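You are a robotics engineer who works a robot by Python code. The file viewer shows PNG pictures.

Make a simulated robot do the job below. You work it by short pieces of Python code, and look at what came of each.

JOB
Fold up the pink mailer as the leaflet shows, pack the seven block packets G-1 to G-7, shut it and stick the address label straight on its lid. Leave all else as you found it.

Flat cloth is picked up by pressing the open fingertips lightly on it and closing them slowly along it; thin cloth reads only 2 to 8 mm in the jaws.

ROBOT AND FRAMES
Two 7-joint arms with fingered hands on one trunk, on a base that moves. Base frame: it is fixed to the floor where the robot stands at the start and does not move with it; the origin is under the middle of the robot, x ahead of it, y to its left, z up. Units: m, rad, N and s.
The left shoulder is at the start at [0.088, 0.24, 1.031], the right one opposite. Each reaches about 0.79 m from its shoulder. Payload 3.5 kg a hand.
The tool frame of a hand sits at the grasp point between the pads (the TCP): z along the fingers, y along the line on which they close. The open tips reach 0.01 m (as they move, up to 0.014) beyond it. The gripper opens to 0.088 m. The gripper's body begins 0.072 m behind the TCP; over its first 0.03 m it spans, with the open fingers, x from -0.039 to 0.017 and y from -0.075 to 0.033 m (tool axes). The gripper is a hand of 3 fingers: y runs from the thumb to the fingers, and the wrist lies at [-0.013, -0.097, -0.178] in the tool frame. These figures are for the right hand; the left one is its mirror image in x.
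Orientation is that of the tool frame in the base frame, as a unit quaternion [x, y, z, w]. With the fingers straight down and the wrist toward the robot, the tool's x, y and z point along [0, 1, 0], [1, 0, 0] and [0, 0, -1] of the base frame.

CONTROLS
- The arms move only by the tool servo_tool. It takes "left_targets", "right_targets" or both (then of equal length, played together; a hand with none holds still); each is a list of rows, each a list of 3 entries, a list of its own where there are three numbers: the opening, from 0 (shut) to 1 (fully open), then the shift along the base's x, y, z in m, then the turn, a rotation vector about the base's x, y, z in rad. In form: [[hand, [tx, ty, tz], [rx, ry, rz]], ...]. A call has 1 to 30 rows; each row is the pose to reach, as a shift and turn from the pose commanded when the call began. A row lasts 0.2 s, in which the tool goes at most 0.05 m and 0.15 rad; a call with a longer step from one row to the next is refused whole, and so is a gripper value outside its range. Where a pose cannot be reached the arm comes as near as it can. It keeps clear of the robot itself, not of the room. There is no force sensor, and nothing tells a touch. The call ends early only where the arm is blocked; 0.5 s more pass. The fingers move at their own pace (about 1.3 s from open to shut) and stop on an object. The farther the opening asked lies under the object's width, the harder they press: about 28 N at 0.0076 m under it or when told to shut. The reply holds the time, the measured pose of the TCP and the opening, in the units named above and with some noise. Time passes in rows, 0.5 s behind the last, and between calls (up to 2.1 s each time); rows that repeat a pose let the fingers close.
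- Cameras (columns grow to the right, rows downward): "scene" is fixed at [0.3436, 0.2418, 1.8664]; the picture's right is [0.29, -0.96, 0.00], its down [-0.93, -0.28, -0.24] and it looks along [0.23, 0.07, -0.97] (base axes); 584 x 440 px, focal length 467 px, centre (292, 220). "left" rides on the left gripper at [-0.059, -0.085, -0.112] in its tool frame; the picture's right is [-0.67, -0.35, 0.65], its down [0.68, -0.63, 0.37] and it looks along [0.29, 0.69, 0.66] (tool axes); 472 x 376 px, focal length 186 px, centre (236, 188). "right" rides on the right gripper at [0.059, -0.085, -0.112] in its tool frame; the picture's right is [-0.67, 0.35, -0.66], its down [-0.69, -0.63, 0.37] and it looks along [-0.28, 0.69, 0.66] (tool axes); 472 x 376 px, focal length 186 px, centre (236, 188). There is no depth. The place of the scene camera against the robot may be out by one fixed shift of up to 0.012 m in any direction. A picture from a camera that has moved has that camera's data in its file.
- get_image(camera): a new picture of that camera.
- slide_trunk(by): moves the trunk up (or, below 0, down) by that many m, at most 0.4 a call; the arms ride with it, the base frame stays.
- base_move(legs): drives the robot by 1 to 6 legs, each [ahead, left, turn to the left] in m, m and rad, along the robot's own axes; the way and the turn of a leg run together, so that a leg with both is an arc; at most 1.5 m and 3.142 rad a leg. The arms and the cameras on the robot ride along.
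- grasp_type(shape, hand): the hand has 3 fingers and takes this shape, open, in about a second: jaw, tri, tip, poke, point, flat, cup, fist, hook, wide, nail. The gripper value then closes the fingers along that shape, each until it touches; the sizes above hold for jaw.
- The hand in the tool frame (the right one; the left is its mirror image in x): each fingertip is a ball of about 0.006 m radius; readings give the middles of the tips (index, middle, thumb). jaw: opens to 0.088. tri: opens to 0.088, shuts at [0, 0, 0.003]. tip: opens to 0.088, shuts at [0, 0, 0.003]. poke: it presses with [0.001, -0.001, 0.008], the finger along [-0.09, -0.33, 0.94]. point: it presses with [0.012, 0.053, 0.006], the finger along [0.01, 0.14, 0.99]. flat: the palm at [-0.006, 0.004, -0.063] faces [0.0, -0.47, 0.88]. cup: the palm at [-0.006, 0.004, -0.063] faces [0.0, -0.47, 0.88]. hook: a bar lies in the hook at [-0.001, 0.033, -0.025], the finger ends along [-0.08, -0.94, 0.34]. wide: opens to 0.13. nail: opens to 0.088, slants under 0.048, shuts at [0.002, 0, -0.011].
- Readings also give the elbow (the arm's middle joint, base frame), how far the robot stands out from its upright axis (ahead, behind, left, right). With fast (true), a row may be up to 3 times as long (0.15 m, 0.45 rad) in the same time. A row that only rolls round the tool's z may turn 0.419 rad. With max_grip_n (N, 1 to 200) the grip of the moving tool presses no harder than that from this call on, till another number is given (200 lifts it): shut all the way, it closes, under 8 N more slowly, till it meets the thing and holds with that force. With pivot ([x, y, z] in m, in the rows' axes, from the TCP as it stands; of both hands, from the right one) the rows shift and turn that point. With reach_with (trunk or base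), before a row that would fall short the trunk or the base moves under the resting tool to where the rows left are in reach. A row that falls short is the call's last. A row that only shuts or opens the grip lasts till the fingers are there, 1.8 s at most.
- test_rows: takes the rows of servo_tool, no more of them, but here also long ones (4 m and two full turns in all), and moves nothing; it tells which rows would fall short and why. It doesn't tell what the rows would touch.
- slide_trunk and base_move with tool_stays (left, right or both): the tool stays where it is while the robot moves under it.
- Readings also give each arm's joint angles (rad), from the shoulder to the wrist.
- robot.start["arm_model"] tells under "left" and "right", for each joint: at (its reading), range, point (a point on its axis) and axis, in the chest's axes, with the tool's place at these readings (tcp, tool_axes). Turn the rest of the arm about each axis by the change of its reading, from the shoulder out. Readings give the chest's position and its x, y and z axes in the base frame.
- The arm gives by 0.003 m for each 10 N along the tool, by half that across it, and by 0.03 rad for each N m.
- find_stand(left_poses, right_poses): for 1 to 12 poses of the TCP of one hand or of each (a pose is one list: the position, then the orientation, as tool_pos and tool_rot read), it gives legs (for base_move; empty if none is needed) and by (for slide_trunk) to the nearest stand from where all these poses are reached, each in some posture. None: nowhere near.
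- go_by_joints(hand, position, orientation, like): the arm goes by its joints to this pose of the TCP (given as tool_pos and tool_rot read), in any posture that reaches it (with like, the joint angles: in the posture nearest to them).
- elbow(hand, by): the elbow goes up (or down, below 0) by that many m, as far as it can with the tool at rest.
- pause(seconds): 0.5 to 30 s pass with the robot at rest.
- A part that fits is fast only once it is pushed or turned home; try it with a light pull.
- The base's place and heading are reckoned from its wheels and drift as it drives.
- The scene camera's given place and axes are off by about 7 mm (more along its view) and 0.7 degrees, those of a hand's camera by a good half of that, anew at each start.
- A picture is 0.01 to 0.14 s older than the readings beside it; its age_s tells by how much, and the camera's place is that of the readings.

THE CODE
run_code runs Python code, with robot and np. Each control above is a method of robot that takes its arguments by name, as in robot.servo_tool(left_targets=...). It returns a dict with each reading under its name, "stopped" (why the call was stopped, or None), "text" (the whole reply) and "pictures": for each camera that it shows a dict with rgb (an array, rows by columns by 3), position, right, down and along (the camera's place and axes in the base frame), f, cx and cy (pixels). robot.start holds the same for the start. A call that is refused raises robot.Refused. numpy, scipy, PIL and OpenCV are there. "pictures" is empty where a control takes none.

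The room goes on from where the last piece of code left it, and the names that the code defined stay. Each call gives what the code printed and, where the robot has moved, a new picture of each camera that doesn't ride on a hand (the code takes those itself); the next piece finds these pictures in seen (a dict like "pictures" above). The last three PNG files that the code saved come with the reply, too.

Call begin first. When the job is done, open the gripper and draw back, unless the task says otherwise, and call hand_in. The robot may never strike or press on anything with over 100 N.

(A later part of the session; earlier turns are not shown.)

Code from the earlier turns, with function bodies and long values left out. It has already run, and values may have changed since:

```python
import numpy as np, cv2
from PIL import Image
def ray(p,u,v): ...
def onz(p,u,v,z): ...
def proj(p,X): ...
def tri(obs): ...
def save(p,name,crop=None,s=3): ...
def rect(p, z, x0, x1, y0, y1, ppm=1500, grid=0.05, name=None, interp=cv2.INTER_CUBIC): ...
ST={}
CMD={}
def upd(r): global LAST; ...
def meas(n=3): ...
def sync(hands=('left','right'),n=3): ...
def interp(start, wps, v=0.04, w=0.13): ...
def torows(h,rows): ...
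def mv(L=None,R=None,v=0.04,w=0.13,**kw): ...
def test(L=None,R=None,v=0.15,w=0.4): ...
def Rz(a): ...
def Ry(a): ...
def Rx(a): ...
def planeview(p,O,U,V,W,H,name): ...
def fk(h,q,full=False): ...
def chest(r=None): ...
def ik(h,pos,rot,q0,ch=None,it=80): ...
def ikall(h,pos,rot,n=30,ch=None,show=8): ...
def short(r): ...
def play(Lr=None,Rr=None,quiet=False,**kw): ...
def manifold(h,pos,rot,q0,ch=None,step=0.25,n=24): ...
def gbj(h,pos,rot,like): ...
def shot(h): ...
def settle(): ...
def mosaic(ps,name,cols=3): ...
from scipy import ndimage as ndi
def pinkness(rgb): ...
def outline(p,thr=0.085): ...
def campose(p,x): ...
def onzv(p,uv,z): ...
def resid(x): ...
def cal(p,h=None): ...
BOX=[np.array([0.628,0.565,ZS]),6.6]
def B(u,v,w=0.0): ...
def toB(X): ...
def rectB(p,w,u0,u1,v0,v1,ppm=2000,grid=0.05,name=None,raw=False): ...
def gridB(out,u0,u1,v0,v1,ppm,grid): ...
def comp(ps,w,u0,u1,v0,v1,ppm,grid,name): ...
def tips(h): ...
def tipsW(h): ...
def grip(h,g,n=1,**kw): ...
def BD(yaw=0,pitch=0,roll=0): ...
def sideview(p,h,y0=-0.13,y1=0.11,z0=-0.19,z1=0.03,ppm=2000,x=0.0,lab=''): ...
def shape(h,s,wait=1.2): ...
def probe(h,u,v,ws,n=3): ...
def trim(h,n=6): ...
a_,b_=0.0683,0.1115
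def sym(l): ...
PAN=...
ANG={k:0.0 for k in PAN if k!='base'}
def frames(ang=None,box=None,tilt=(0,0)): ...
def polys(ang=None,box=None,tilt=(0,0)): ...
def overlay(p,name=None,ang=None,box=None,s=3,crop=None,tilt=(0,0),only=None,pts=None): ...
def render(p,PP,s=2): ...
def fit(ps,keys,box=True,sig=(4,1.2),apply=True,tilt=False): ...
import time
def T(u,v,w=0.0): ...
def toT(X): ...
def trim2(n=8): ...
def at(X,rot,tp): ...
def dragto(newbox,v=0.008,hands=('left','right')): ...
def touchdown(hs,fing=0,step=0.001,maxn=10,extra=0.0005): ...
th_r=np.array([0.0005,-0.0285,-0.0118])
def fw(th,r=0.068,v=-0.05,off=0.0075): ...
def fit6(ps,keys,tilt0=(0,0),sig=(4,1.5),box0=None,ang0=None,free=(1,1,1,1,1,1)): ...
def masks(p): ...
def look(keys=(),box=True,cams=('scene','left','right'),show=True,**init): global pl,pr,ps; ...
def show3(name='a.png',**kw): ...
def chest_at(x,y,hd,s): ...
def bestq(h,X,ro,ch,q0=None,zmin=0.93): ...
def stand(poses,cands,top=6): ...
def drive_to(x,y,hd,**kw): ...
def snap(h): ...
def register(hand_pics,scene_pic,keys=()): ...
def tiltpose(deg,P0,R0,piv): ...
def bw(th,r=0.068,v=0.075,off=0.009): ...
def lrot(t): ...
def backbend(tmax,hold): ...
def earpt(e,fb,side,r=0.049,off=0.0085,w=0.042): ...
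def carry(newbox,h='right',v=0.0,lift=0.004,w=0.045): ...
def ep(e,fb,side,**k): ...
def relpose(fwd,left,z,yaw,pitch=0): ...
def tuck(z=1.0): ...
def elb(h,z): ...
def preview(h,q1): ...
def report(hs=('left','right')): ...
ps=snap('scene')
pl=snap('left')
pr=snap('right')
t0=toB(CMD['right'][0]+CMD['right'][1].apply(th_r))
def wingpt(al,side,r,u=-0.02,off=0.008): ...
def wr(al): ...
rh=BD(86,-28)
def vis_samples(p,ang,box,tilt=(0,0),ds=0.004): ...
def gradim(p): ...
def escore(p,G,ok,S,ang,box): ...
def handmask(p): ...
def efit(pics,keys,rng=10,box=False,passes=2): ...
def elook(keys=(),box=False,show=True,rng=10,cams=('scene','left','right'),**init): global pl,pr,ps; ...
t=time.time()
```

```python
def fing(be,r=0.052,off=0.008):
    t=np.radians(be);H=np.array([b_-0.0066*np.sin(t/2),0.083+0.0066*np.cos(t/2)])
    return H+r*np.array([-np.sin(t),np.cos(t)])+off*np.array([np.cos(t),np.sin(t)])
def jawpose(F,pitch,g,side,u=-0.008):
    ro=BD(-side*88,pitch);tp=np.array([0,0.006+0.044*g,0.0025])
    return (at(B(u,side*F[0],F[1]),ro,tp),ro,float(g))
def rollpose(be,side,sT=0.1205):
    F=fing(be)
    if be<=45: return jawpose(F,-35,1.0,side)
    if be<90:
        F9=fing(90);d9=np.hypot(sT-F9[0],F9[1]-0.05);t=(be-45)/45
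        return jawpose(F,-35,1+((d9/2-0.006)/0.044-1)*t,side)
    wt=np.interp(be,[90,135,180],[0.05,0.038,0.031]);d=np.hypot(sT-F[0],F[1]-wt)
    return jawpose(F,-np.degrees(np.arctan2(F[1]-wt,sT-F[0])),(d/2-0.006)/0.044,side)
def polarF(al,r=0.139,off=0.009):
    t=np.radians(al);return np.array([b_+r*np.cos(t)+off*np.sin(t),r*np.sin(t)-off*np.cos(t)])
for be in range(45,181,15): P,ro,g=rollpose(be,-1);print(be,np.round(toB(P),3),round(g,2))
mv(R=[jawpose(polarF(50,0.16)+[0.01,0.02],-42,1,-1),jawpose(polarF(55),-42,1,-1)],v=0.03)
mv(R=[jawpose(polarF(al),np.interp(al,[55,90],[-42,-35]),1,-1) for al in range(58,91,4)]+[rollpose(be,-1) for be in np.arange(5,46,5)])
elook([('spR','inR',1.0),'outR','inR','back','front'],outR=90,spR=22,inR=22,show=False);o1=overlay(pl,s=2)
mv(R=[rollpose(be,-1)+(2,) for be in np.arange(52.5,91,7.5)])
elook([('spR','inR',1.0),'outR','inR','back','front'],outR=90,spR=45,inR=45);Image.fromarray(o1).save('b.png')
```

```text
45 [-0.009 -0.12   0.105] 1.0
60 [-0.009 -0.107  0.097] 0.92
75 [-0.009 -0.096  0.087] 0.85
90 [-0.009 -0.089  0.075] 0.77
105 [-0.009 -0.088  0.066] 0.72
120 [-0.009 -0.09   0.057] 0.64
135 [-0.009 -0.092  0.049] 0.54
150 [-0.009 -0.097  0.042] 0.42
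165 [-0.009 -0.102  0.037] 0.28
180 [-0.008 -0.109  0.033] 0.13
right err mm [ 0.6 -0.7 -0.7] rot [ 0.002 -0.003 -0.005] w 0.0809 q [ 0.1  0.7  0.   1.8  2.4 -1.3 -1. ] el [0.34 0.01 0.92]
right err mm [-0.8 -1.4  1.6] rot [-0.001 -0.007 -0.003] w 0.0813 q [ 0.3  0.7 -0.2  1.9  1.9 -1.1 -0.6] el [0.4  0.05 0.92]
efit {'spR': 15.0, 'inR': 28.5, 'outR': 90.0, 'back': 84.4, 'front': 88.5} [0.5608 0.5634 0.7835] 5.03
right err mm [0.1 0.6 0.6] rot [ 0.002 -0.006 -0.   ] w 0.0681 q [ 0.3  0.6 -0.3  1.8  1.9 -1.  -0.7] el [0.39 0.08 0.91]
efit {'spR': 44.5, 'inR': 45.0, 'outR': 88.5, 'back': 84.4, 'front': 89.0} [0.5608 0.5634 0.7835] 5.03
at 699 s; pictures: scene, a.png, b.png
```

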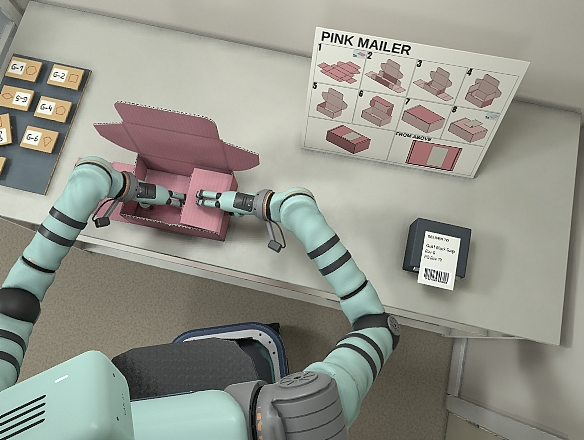

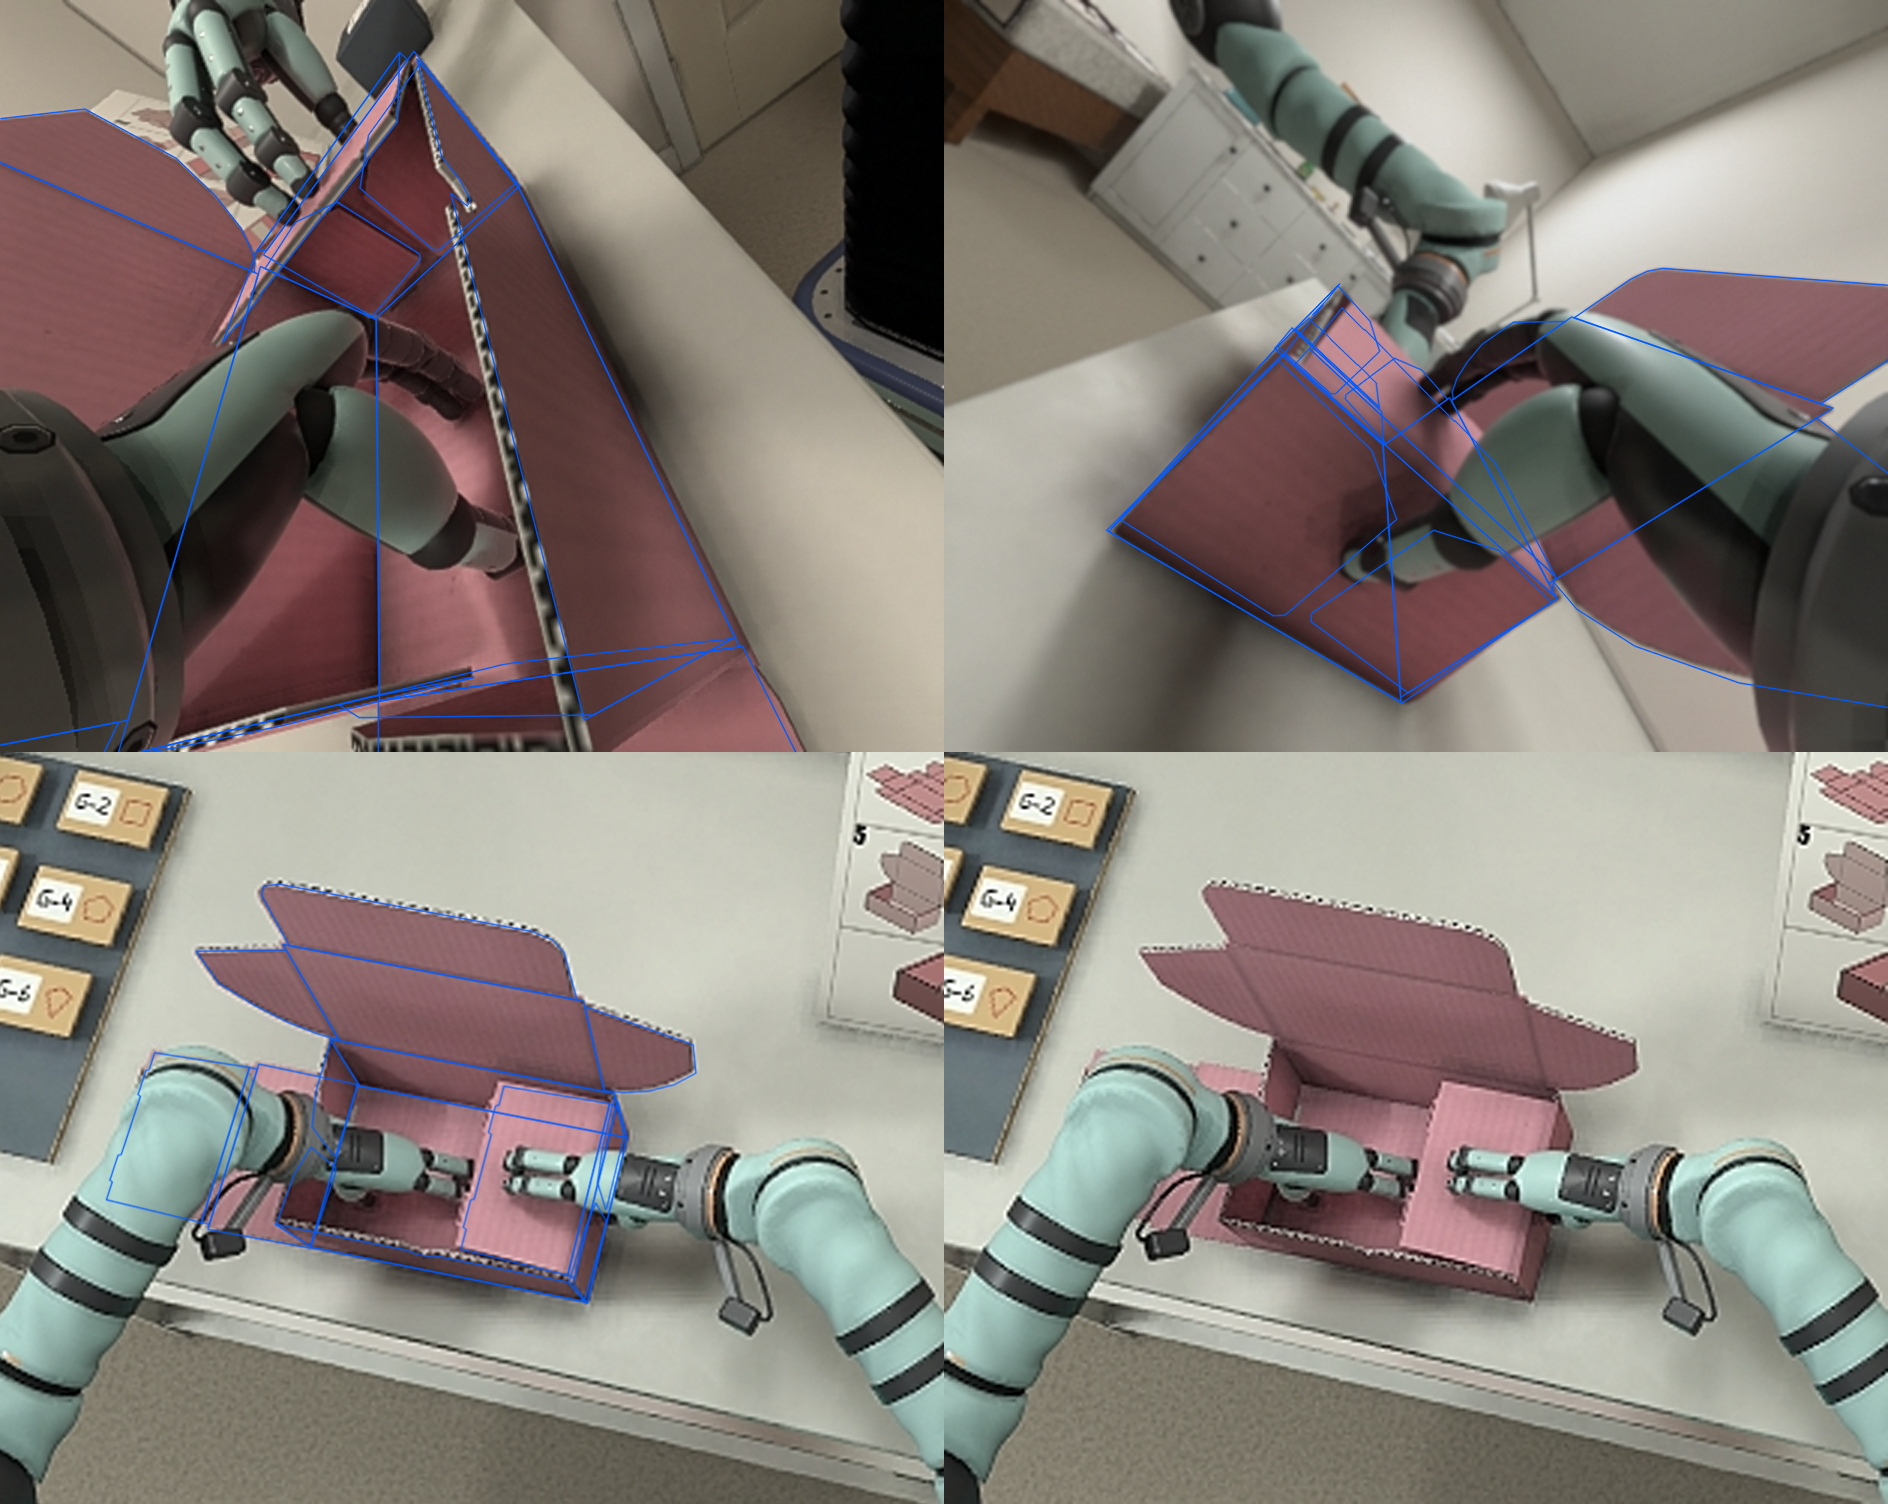

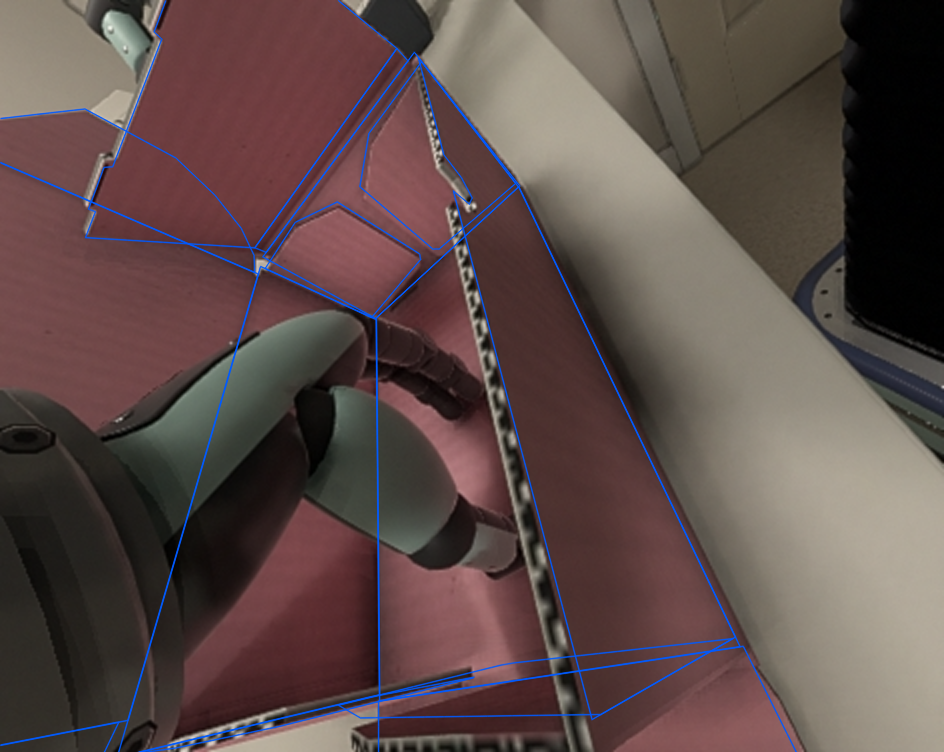

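```python
mv(R=[rollpose(be,-1)+(2,) for be in (100,110,118,127,135)])
elook([('spR','inR',1.0),'outR','inR','back','front'],outR=89,spR=67,inR=67,show=False);o1=overlay(pl,s=2)
mv(R=[rollpose(be,-1)+(2,) for be in (141,147,153,159)])
elook([('spR','inR',1.0),'outR','inR','back','front'],outR=89,spR=80,inR=80);Image.fromarray(o1).save('b.png')
print(np.round(toB(tipsW('right')),4))
```

```text
right err mm [0.6 0.7 1. ] rot [-0.001 -0.008  0.001] w 0.0477 q [ 0.5  0.7 -0.4  1.9  1.6 -1.2 -0.3] el [0.44 0.09 0.93]
efit {'spR': 74.5, 'inR': 55.0, 'outR': 89.0, 'back': 84.9, 'front': 89.0} [0.5608 0.5634 0.7835] 5.03
right err mm [1.  1.4 0.7] rot [ 0.004 -0.011  0.001] w 0.0277 q [ 0.6  0.7 -0.5  1.9  1.5 -1.3 -0.1] el [0.45 0.09 0.95]
efit {'spR': 73.0, 'inR': 82.5, 'outR': 90.0, 'back': 85.9, 'front': 89.5} [0.5608 0.5634 0.7835] 5.03
[[-0.0124 -0.0768  0.0386]
 [ 0.0035 -0.0775  0.0387]
 [-0.0079 -0.1192  0.035 ]]
at 705 s; pictures: scene, a.png, b.png
```

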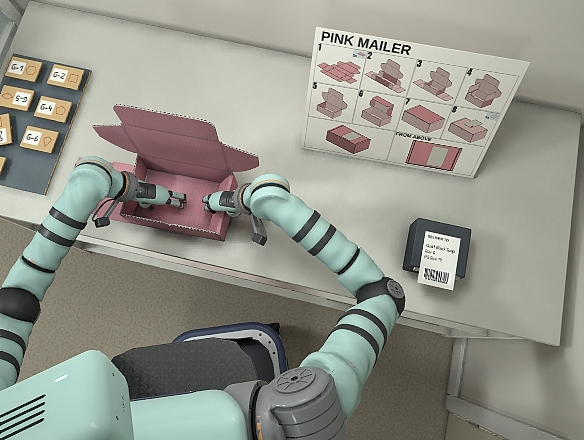

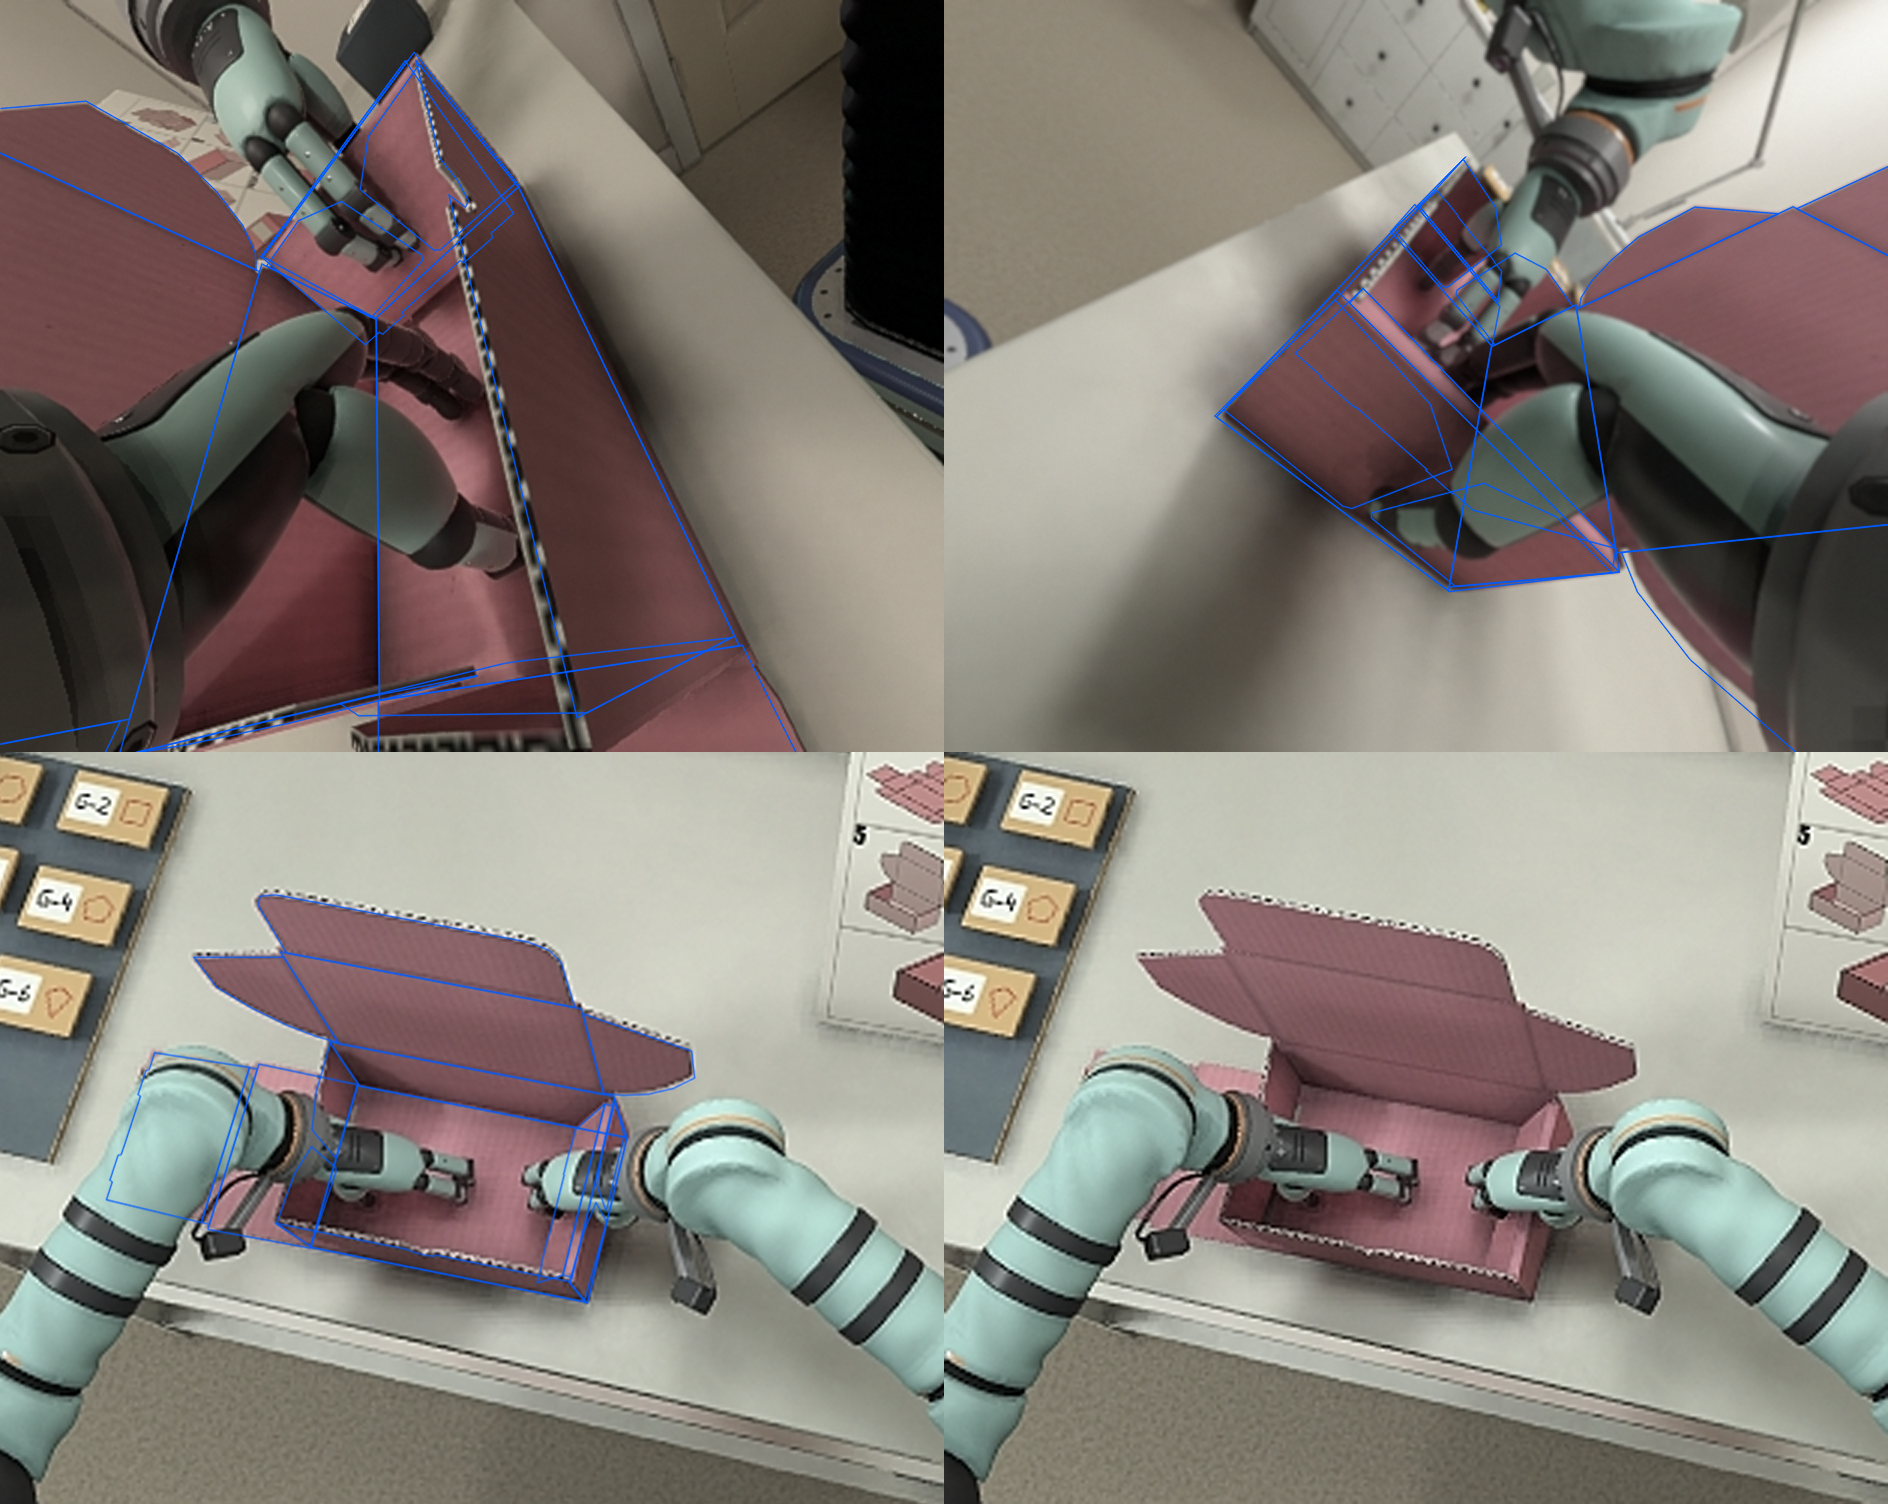

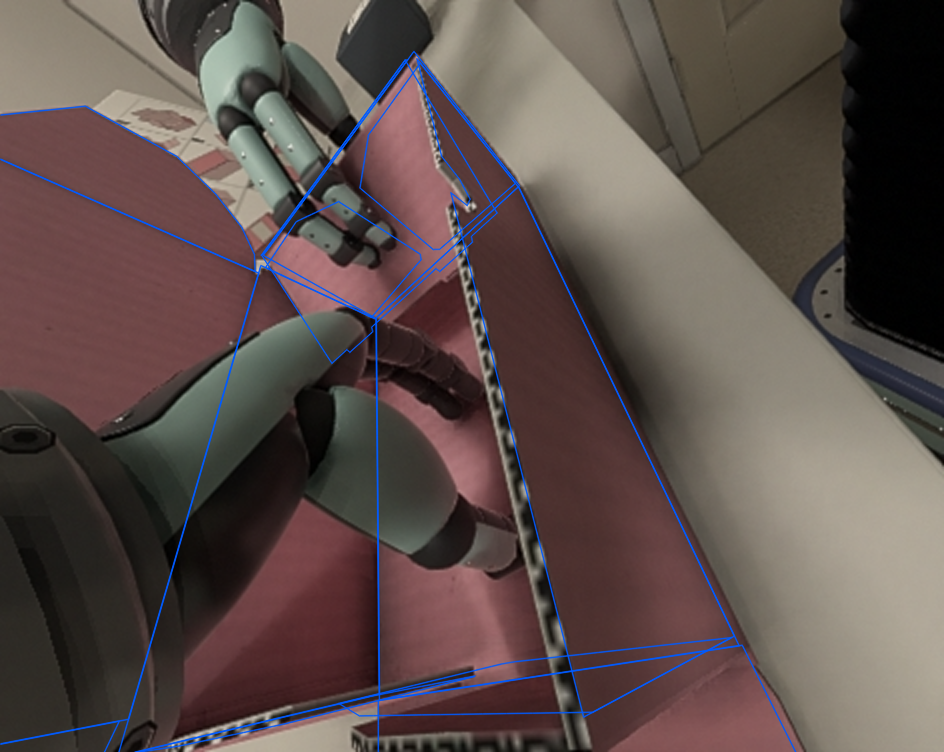

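```python
for be in (165,170,175,180):
    mv(R=[rollpose(be,-1)+(2,)]);print(be,round(CMD['right'][2]*0.088,4),np.round(toB(tipsW('right'))[:,1],4))
grip('right',0.0,max_grip_n=25);settle();report();print(np.round(toB(tipsW('right')),4))
elook(['back','front'],outR=90,spR=90,inR=90)
```

```text
right err mm [0.8 1.4 0.2] rot [-0.    -0.006  0.001] w 0.0237 q [ 0.6  0.7 -0.6  1.8  1.5 -1.3 -0.1] el [0.46 0.1  0.95]
165 0.0248 [-0.0842 -0.0834 -0.1135]
right err mm [-0.   2.4  0.2] rot [ 0.003 -0.003  0.001] w 0.0243 q [ 0.6  0.7 -0.6  1.8  1.5 -1.3 -0. ] el [0.46 0.1  0.96]
170 0.0205 [-0.0839 -0.0852 -0.1146]
right err mm [-0.4  4.3  1.7] rot [ 0.01  -0.01  -0.001] w 0.0206 q [ 0.6  0.7 -0.6  1.9  1.5 -1.4 -0. ] el [0.46 0.1  0.96]
175 0.0161 [-0.0841 -0.0844 -0.1131]
right err mm [-0.6  4.2  4.6] rot [ 0.014 -0.01   0.003] w 0.0208 q [ 0.6  0.7 -0.6  1.9  1.5 -1.4 -0. ] el [0.46 0.1  0.96]
180 0.0116 [-0.0875 -0.0869 -0.1152]
left err mm [-0.6  1.9  6.1] rot [-0.007 -0.005  0.001] w 0.0573 q [ 0.9  0.3 -0.6  1.3  1.7 -1.6 -0.5] el [0.24 0.76 0.95]
right err mm [0.8 4.4 3.5] rot [ 0.01  -0.01  -0.003] w 0.0206 q [ 0.6  0.7 -0.6  1.9  1.5 -1.4 -0. ] el [0.46 0.1  0.96]
[[-0.013  -0.0884  0.035 ]
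 [ 0.0026 -0.0882  0.0348]
 [-0.0089 -0.1145  0.0357]]
efit {'back': 85.9, 'front': 89.5} [0.5608 0.5634 0.7835] 5.03
at 710 s; pictures: scene, a.png
```

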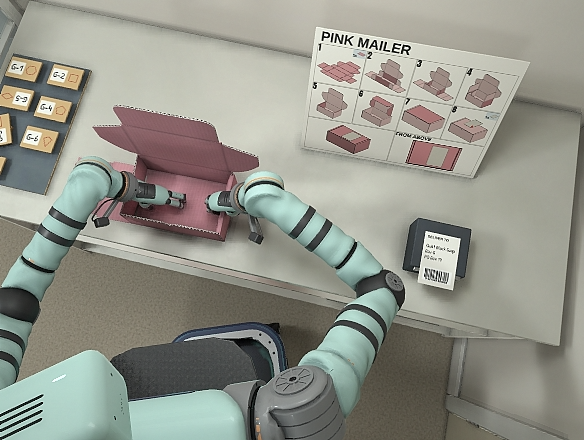

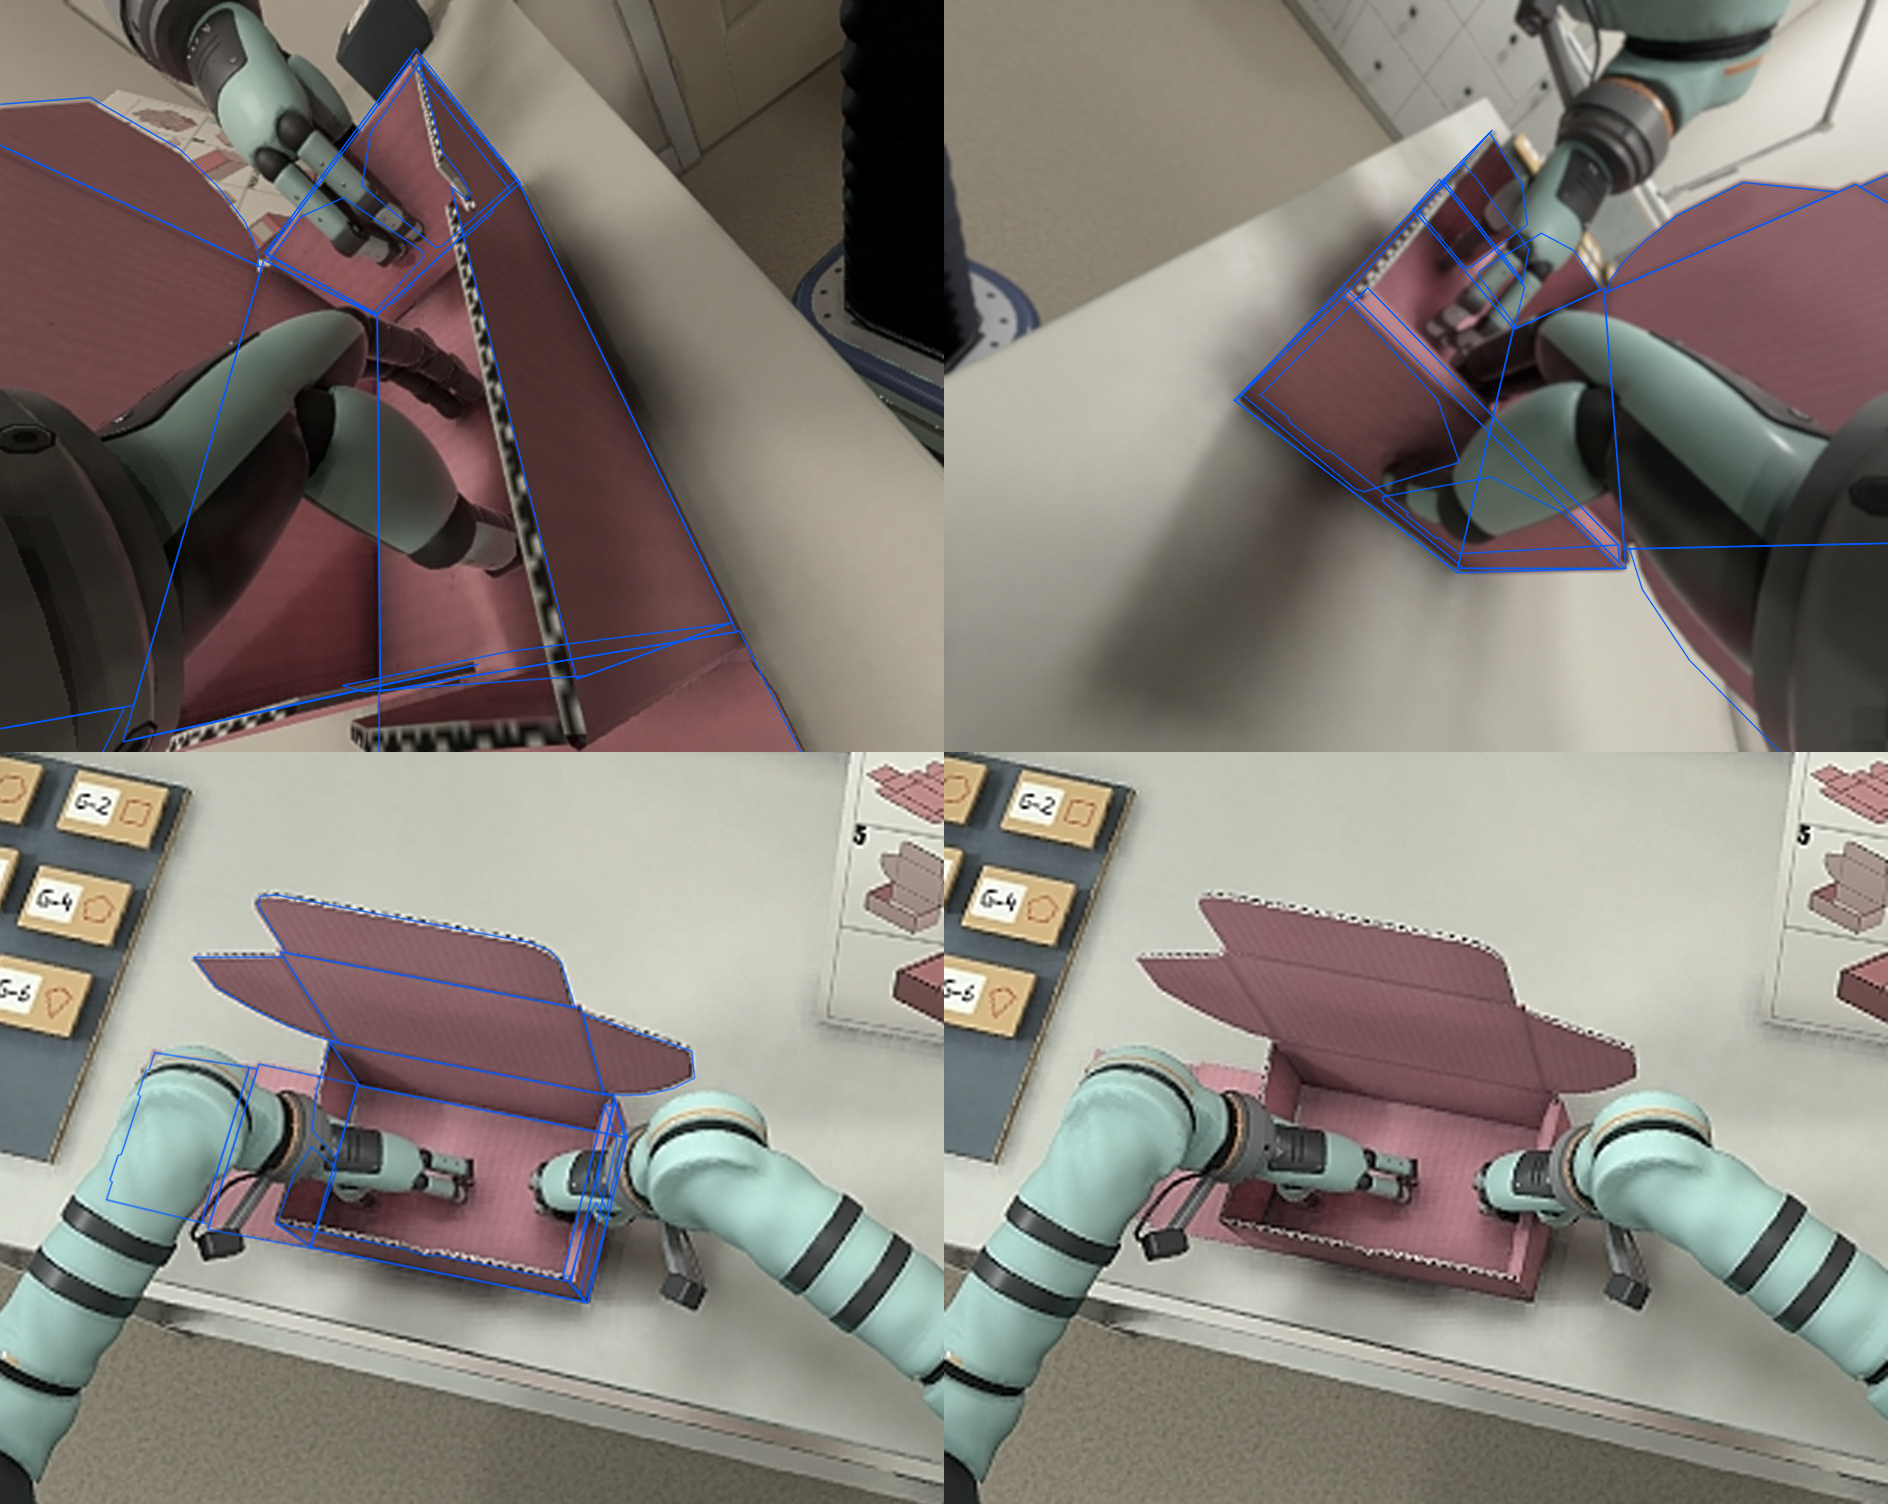

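```python
def zoom(p,X,half=45,s=10,gam=0.7,**kw):
    c=proj(p,X);H,W=p['rgb'].shape[:2];x0=int(np.clip(c[0]-half,0,W-2*half));y0=int(np.clip(c[1]-half,0,H-2*half))
    im=overlay(p,s=s,crop=(x0,y0,x0+2*half,y0+2*half),only=kw.get('only',['none']),pts=kw.get('pts'))
    return (255*(im/255.)**gam).astype(np.uint8)
mosaic([zoom(pl,B(0.04,-0.1,0.02),40,8),zoom(pl,B(0.066,-0.108,0.08),40,8),zoom(pl,B(-0.066,-0.108,0.08),40,8),zoom(pr,B(-0.066,-0.108,0.08),40,8),zoom(pr,B(0.066,-0.108,0.08),40,8),zoom(ps,B(0,-0.1,0.05),40,8)],'a.png',3)
```

```text
at 710 s; pictures: a.png
```

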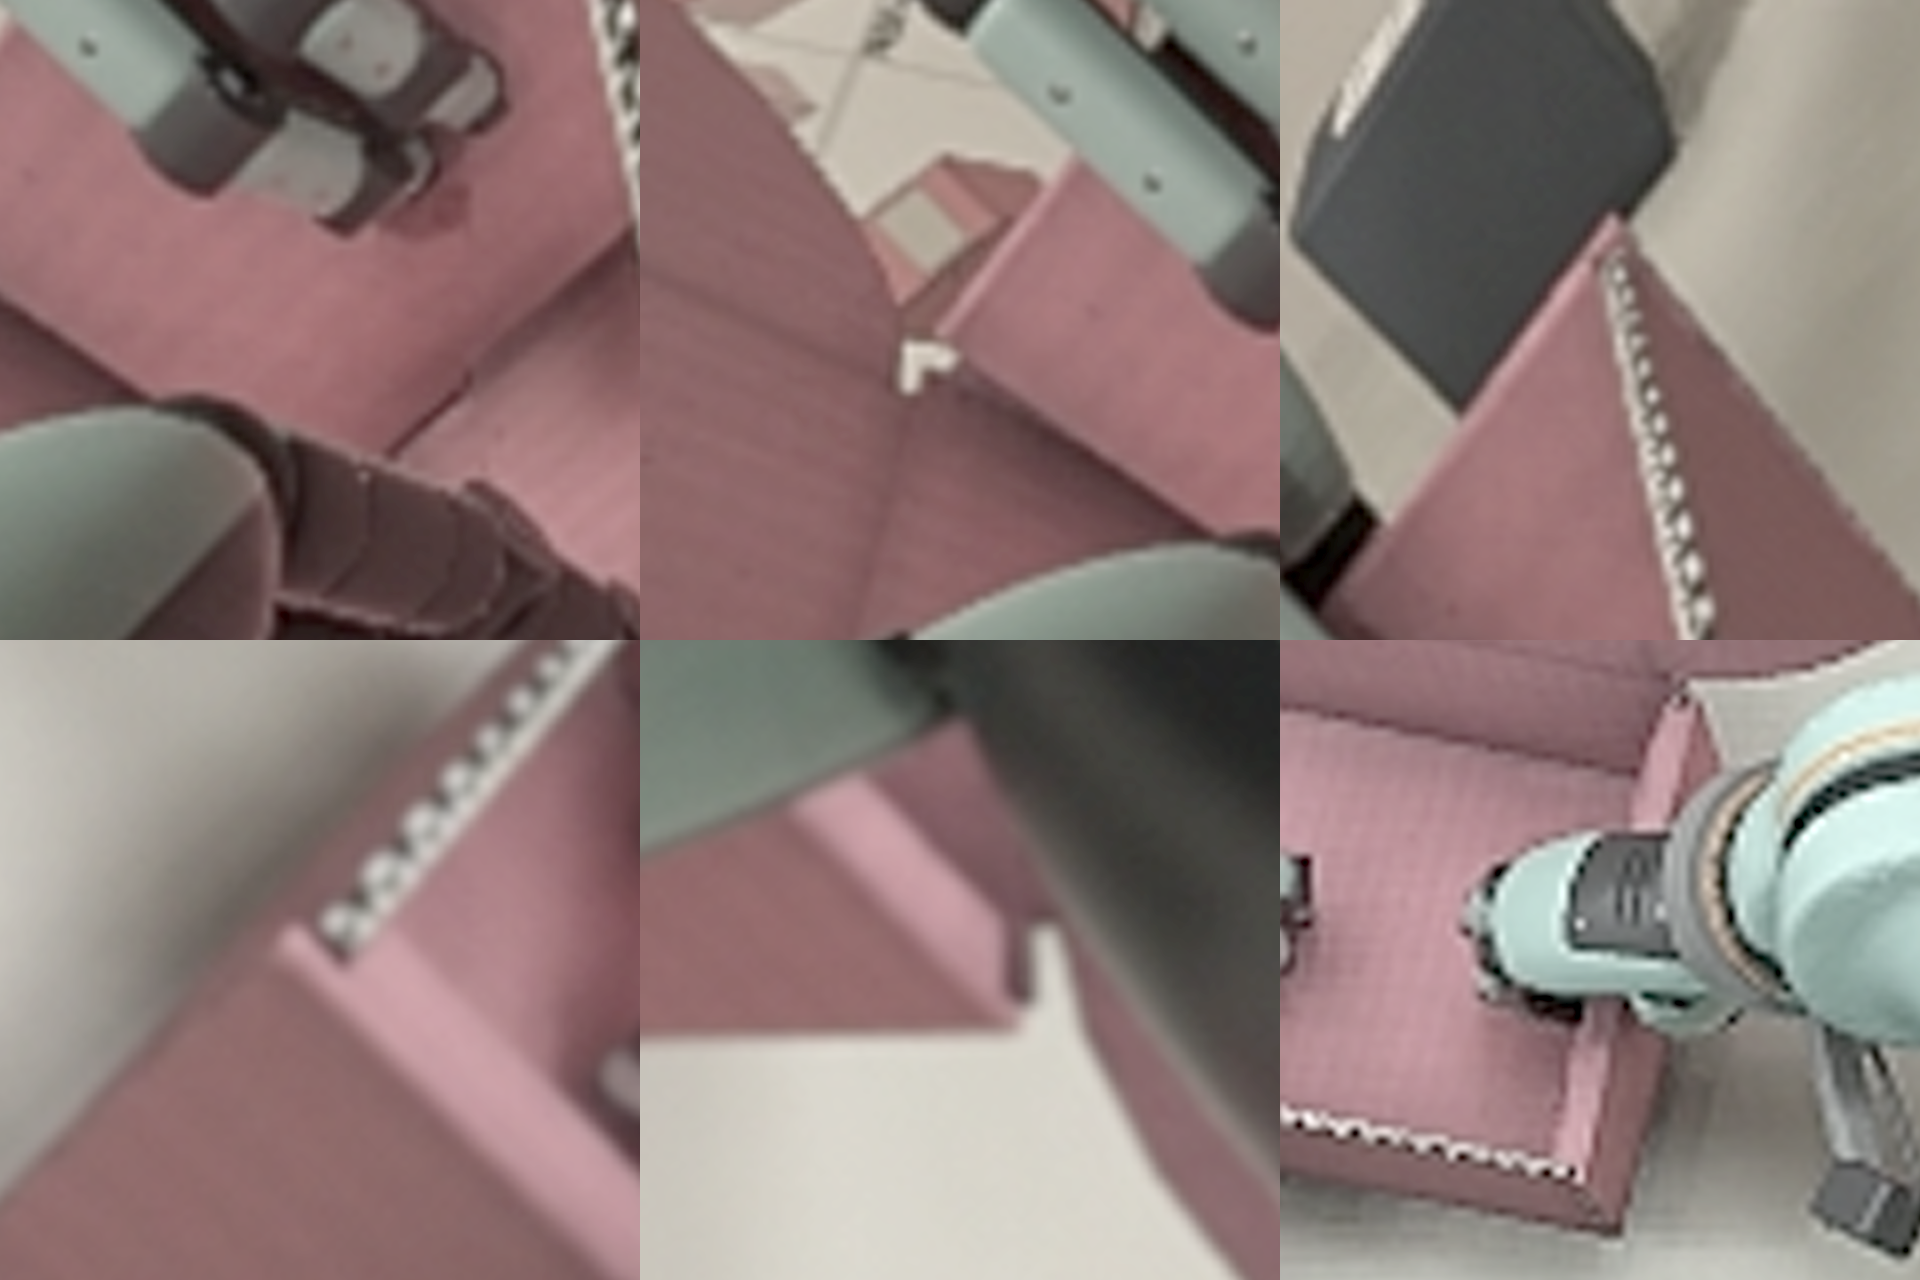

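```python
m=meas(4)['right'];P0=m[0];print(toB(P0))
ctr=P0+CMD['right'][1].apply([0,0,0.003])
mv(R=[(P0,None,0.0,3)],max_grip_n=200)
for pch in(-4,-8,-12,-16):
    ro=BD(88,pch);mv(R=[(at(ctr,ro,[0,0,0.003]),ro,0.0,3)]);print(pch,np.round(toB(tipsW('right'))[:,1:],4).tolist())
settle();pl=snap('left');pr=snap('right')
mosaic([zoom(pl,B(0.04,-0.1,0.02),40,8),zoom(pr,B(-0.066,-0.108,0.08),40,8)],'a.png',2)
```

```text
[-0.00739374 -0.10493969  0.0363    ]
right err mm [-0.  -1.7 -1.1] rot [ 0.    -0.01  -0.001] w 0.0132 q [ 0.6  0.7 -0.6  1.8  1.5 -1.4 -0. ] el [0.46 0.1  0.96]
right err mm [ 0.3 -1.3 -0.9] rot [-0.004 -0.01   0.003] w 0.0111 q [ 0.6  0.7 -0.6  1.8  1.5 -1.3 -0.1] el [0.46 0.09 0.96]
-4 [[-0.0986, 0.0339], [-0.0977, 0.0353], [-0.1143, 0.0347]]
right err mm [-0.2 -1.5  0.2] rot [-0.005 -0.01   0.001] w 0.0109 q [ 0.5  0.7 -0.5  1.9  1.6 -1.3 -0.2] el [0.45 0.08 0.95]
-8 [[-0.0982, 0.0357], [-0.0981, 0.037], [-0.1137, 0.0356]]
right err mm [ 0.1 -1.8  0.3] rot [-0.005 -0.008  0.001] w 0.0105 q [ 0.5  0.7 -0.5  1.9  1.6 -1.2 -0.3] el [0.44 0.08 0.94]
-12 [[-0.098, 0.0362], [-0.0973, 0.0369], [-0.1141, 0.0351]]
right err mm [ 1.1 -1.3 -0.2] rot [-0.008 -0.012  0.002] w 0.0101 q [ 0.5  0.7 -0.4  1.8  1.6 -1.1 -0.4] el [0.43 0.08 0.93]
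-16 [[-0.0975, 0.0356], [-0.0971, 0.0371], [-0.1131, 0.0341]]
at 718 s; pictures: scene, a.png
```

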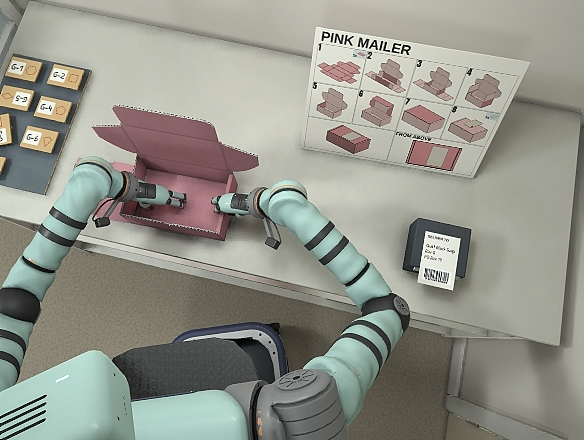

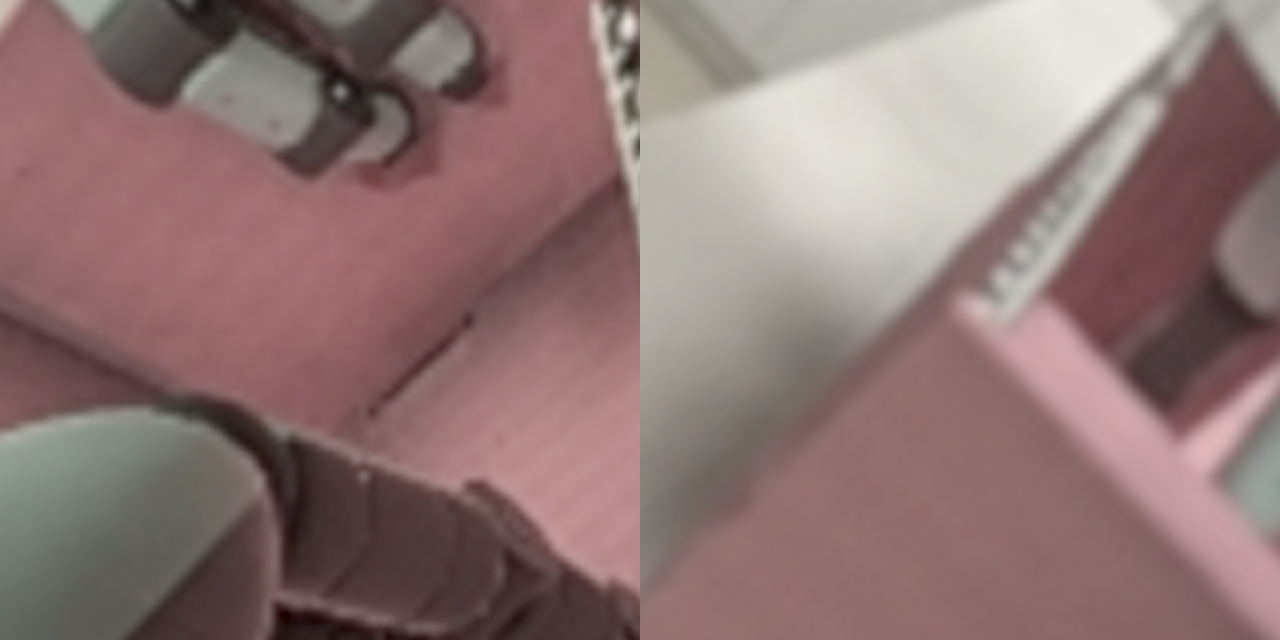

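```python
ims=[]
for pch in(-10,-4,2,7):
    ro=BD(88,pch);mv(R=[(at(ctr,ro,[0,0,0.003]),ro,0.0,3)])
settle();ims.append(zoom(snap('left'),B(0.04,-0.1,0.02),40,8))
upd(robot.pause(seconds=10))
ro=BD(88,0);mv(R=[(at(ctr,ro,[0,0,0.003]),ro,0.0,3)])
grip('right',0.2);settle();ims.append(zoom(snap('left'),B(0.04,-0.1,0.02),40,8));print(ST['right'][2])
grip('right',0.4);settle();ims.append(zoom(snap('left'),B(0.04,-0.1,0.02),40,8));print(ST['right'][2])
mosaic(ims,'b.png',3)
elook(['outR','inR','back','front'],outR=90,spR=90,inR=90)
```

```text
right err mm [-0.3  0.2  0.1] rot [ 0.    -0.011  0.002] w 0.0101 q [ 0.5  0.7 -0.5  1.8  1.6 -1.2 -0.2] el [0.44 0.08 0.94]
right err mm [-0.5  0.4  0.1] rot [ 0.    -0.01   0.001] w 0.0107 q [ 0.6  0.7 -0.6  1.8  1.5 -1.3 -0.1] el [0.46 0.09 0.95]
right err mm [ 0.5 -1.   0.8] rot [ 0.005 -0.007  0.001] w 0.0113 q [ 0.7  0.7 -0.6  1.8  1.5 -1.4  0. ] el [0.47 0.1  0.96]
right err mm [-0.   0.5  0.1] rot [ 0.002 -0.002  0.005] w 0.0117 q [ 0.7  0.7 -0.7  1.8  1.5 -1.5  0.1] el [0.48 0.11 0.97]
right err mm [ 0.1 -1.4 -1.5] rot [-0.002 -0.008  0.005] w 0.0123 q [ 0.6  0.7 -0.6  1.8  1.5 -1.4 -0. ] el [0.47 0.1  0.96]
0.0189
0.0348
efit {'outR': 91.5, 'inR': 82.0, 'back': 85.9, 'front': 91.0} [0.5608 0.5634 0.7835] 5.03
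at 736 s; pictures: scene, b.png, a.png
```

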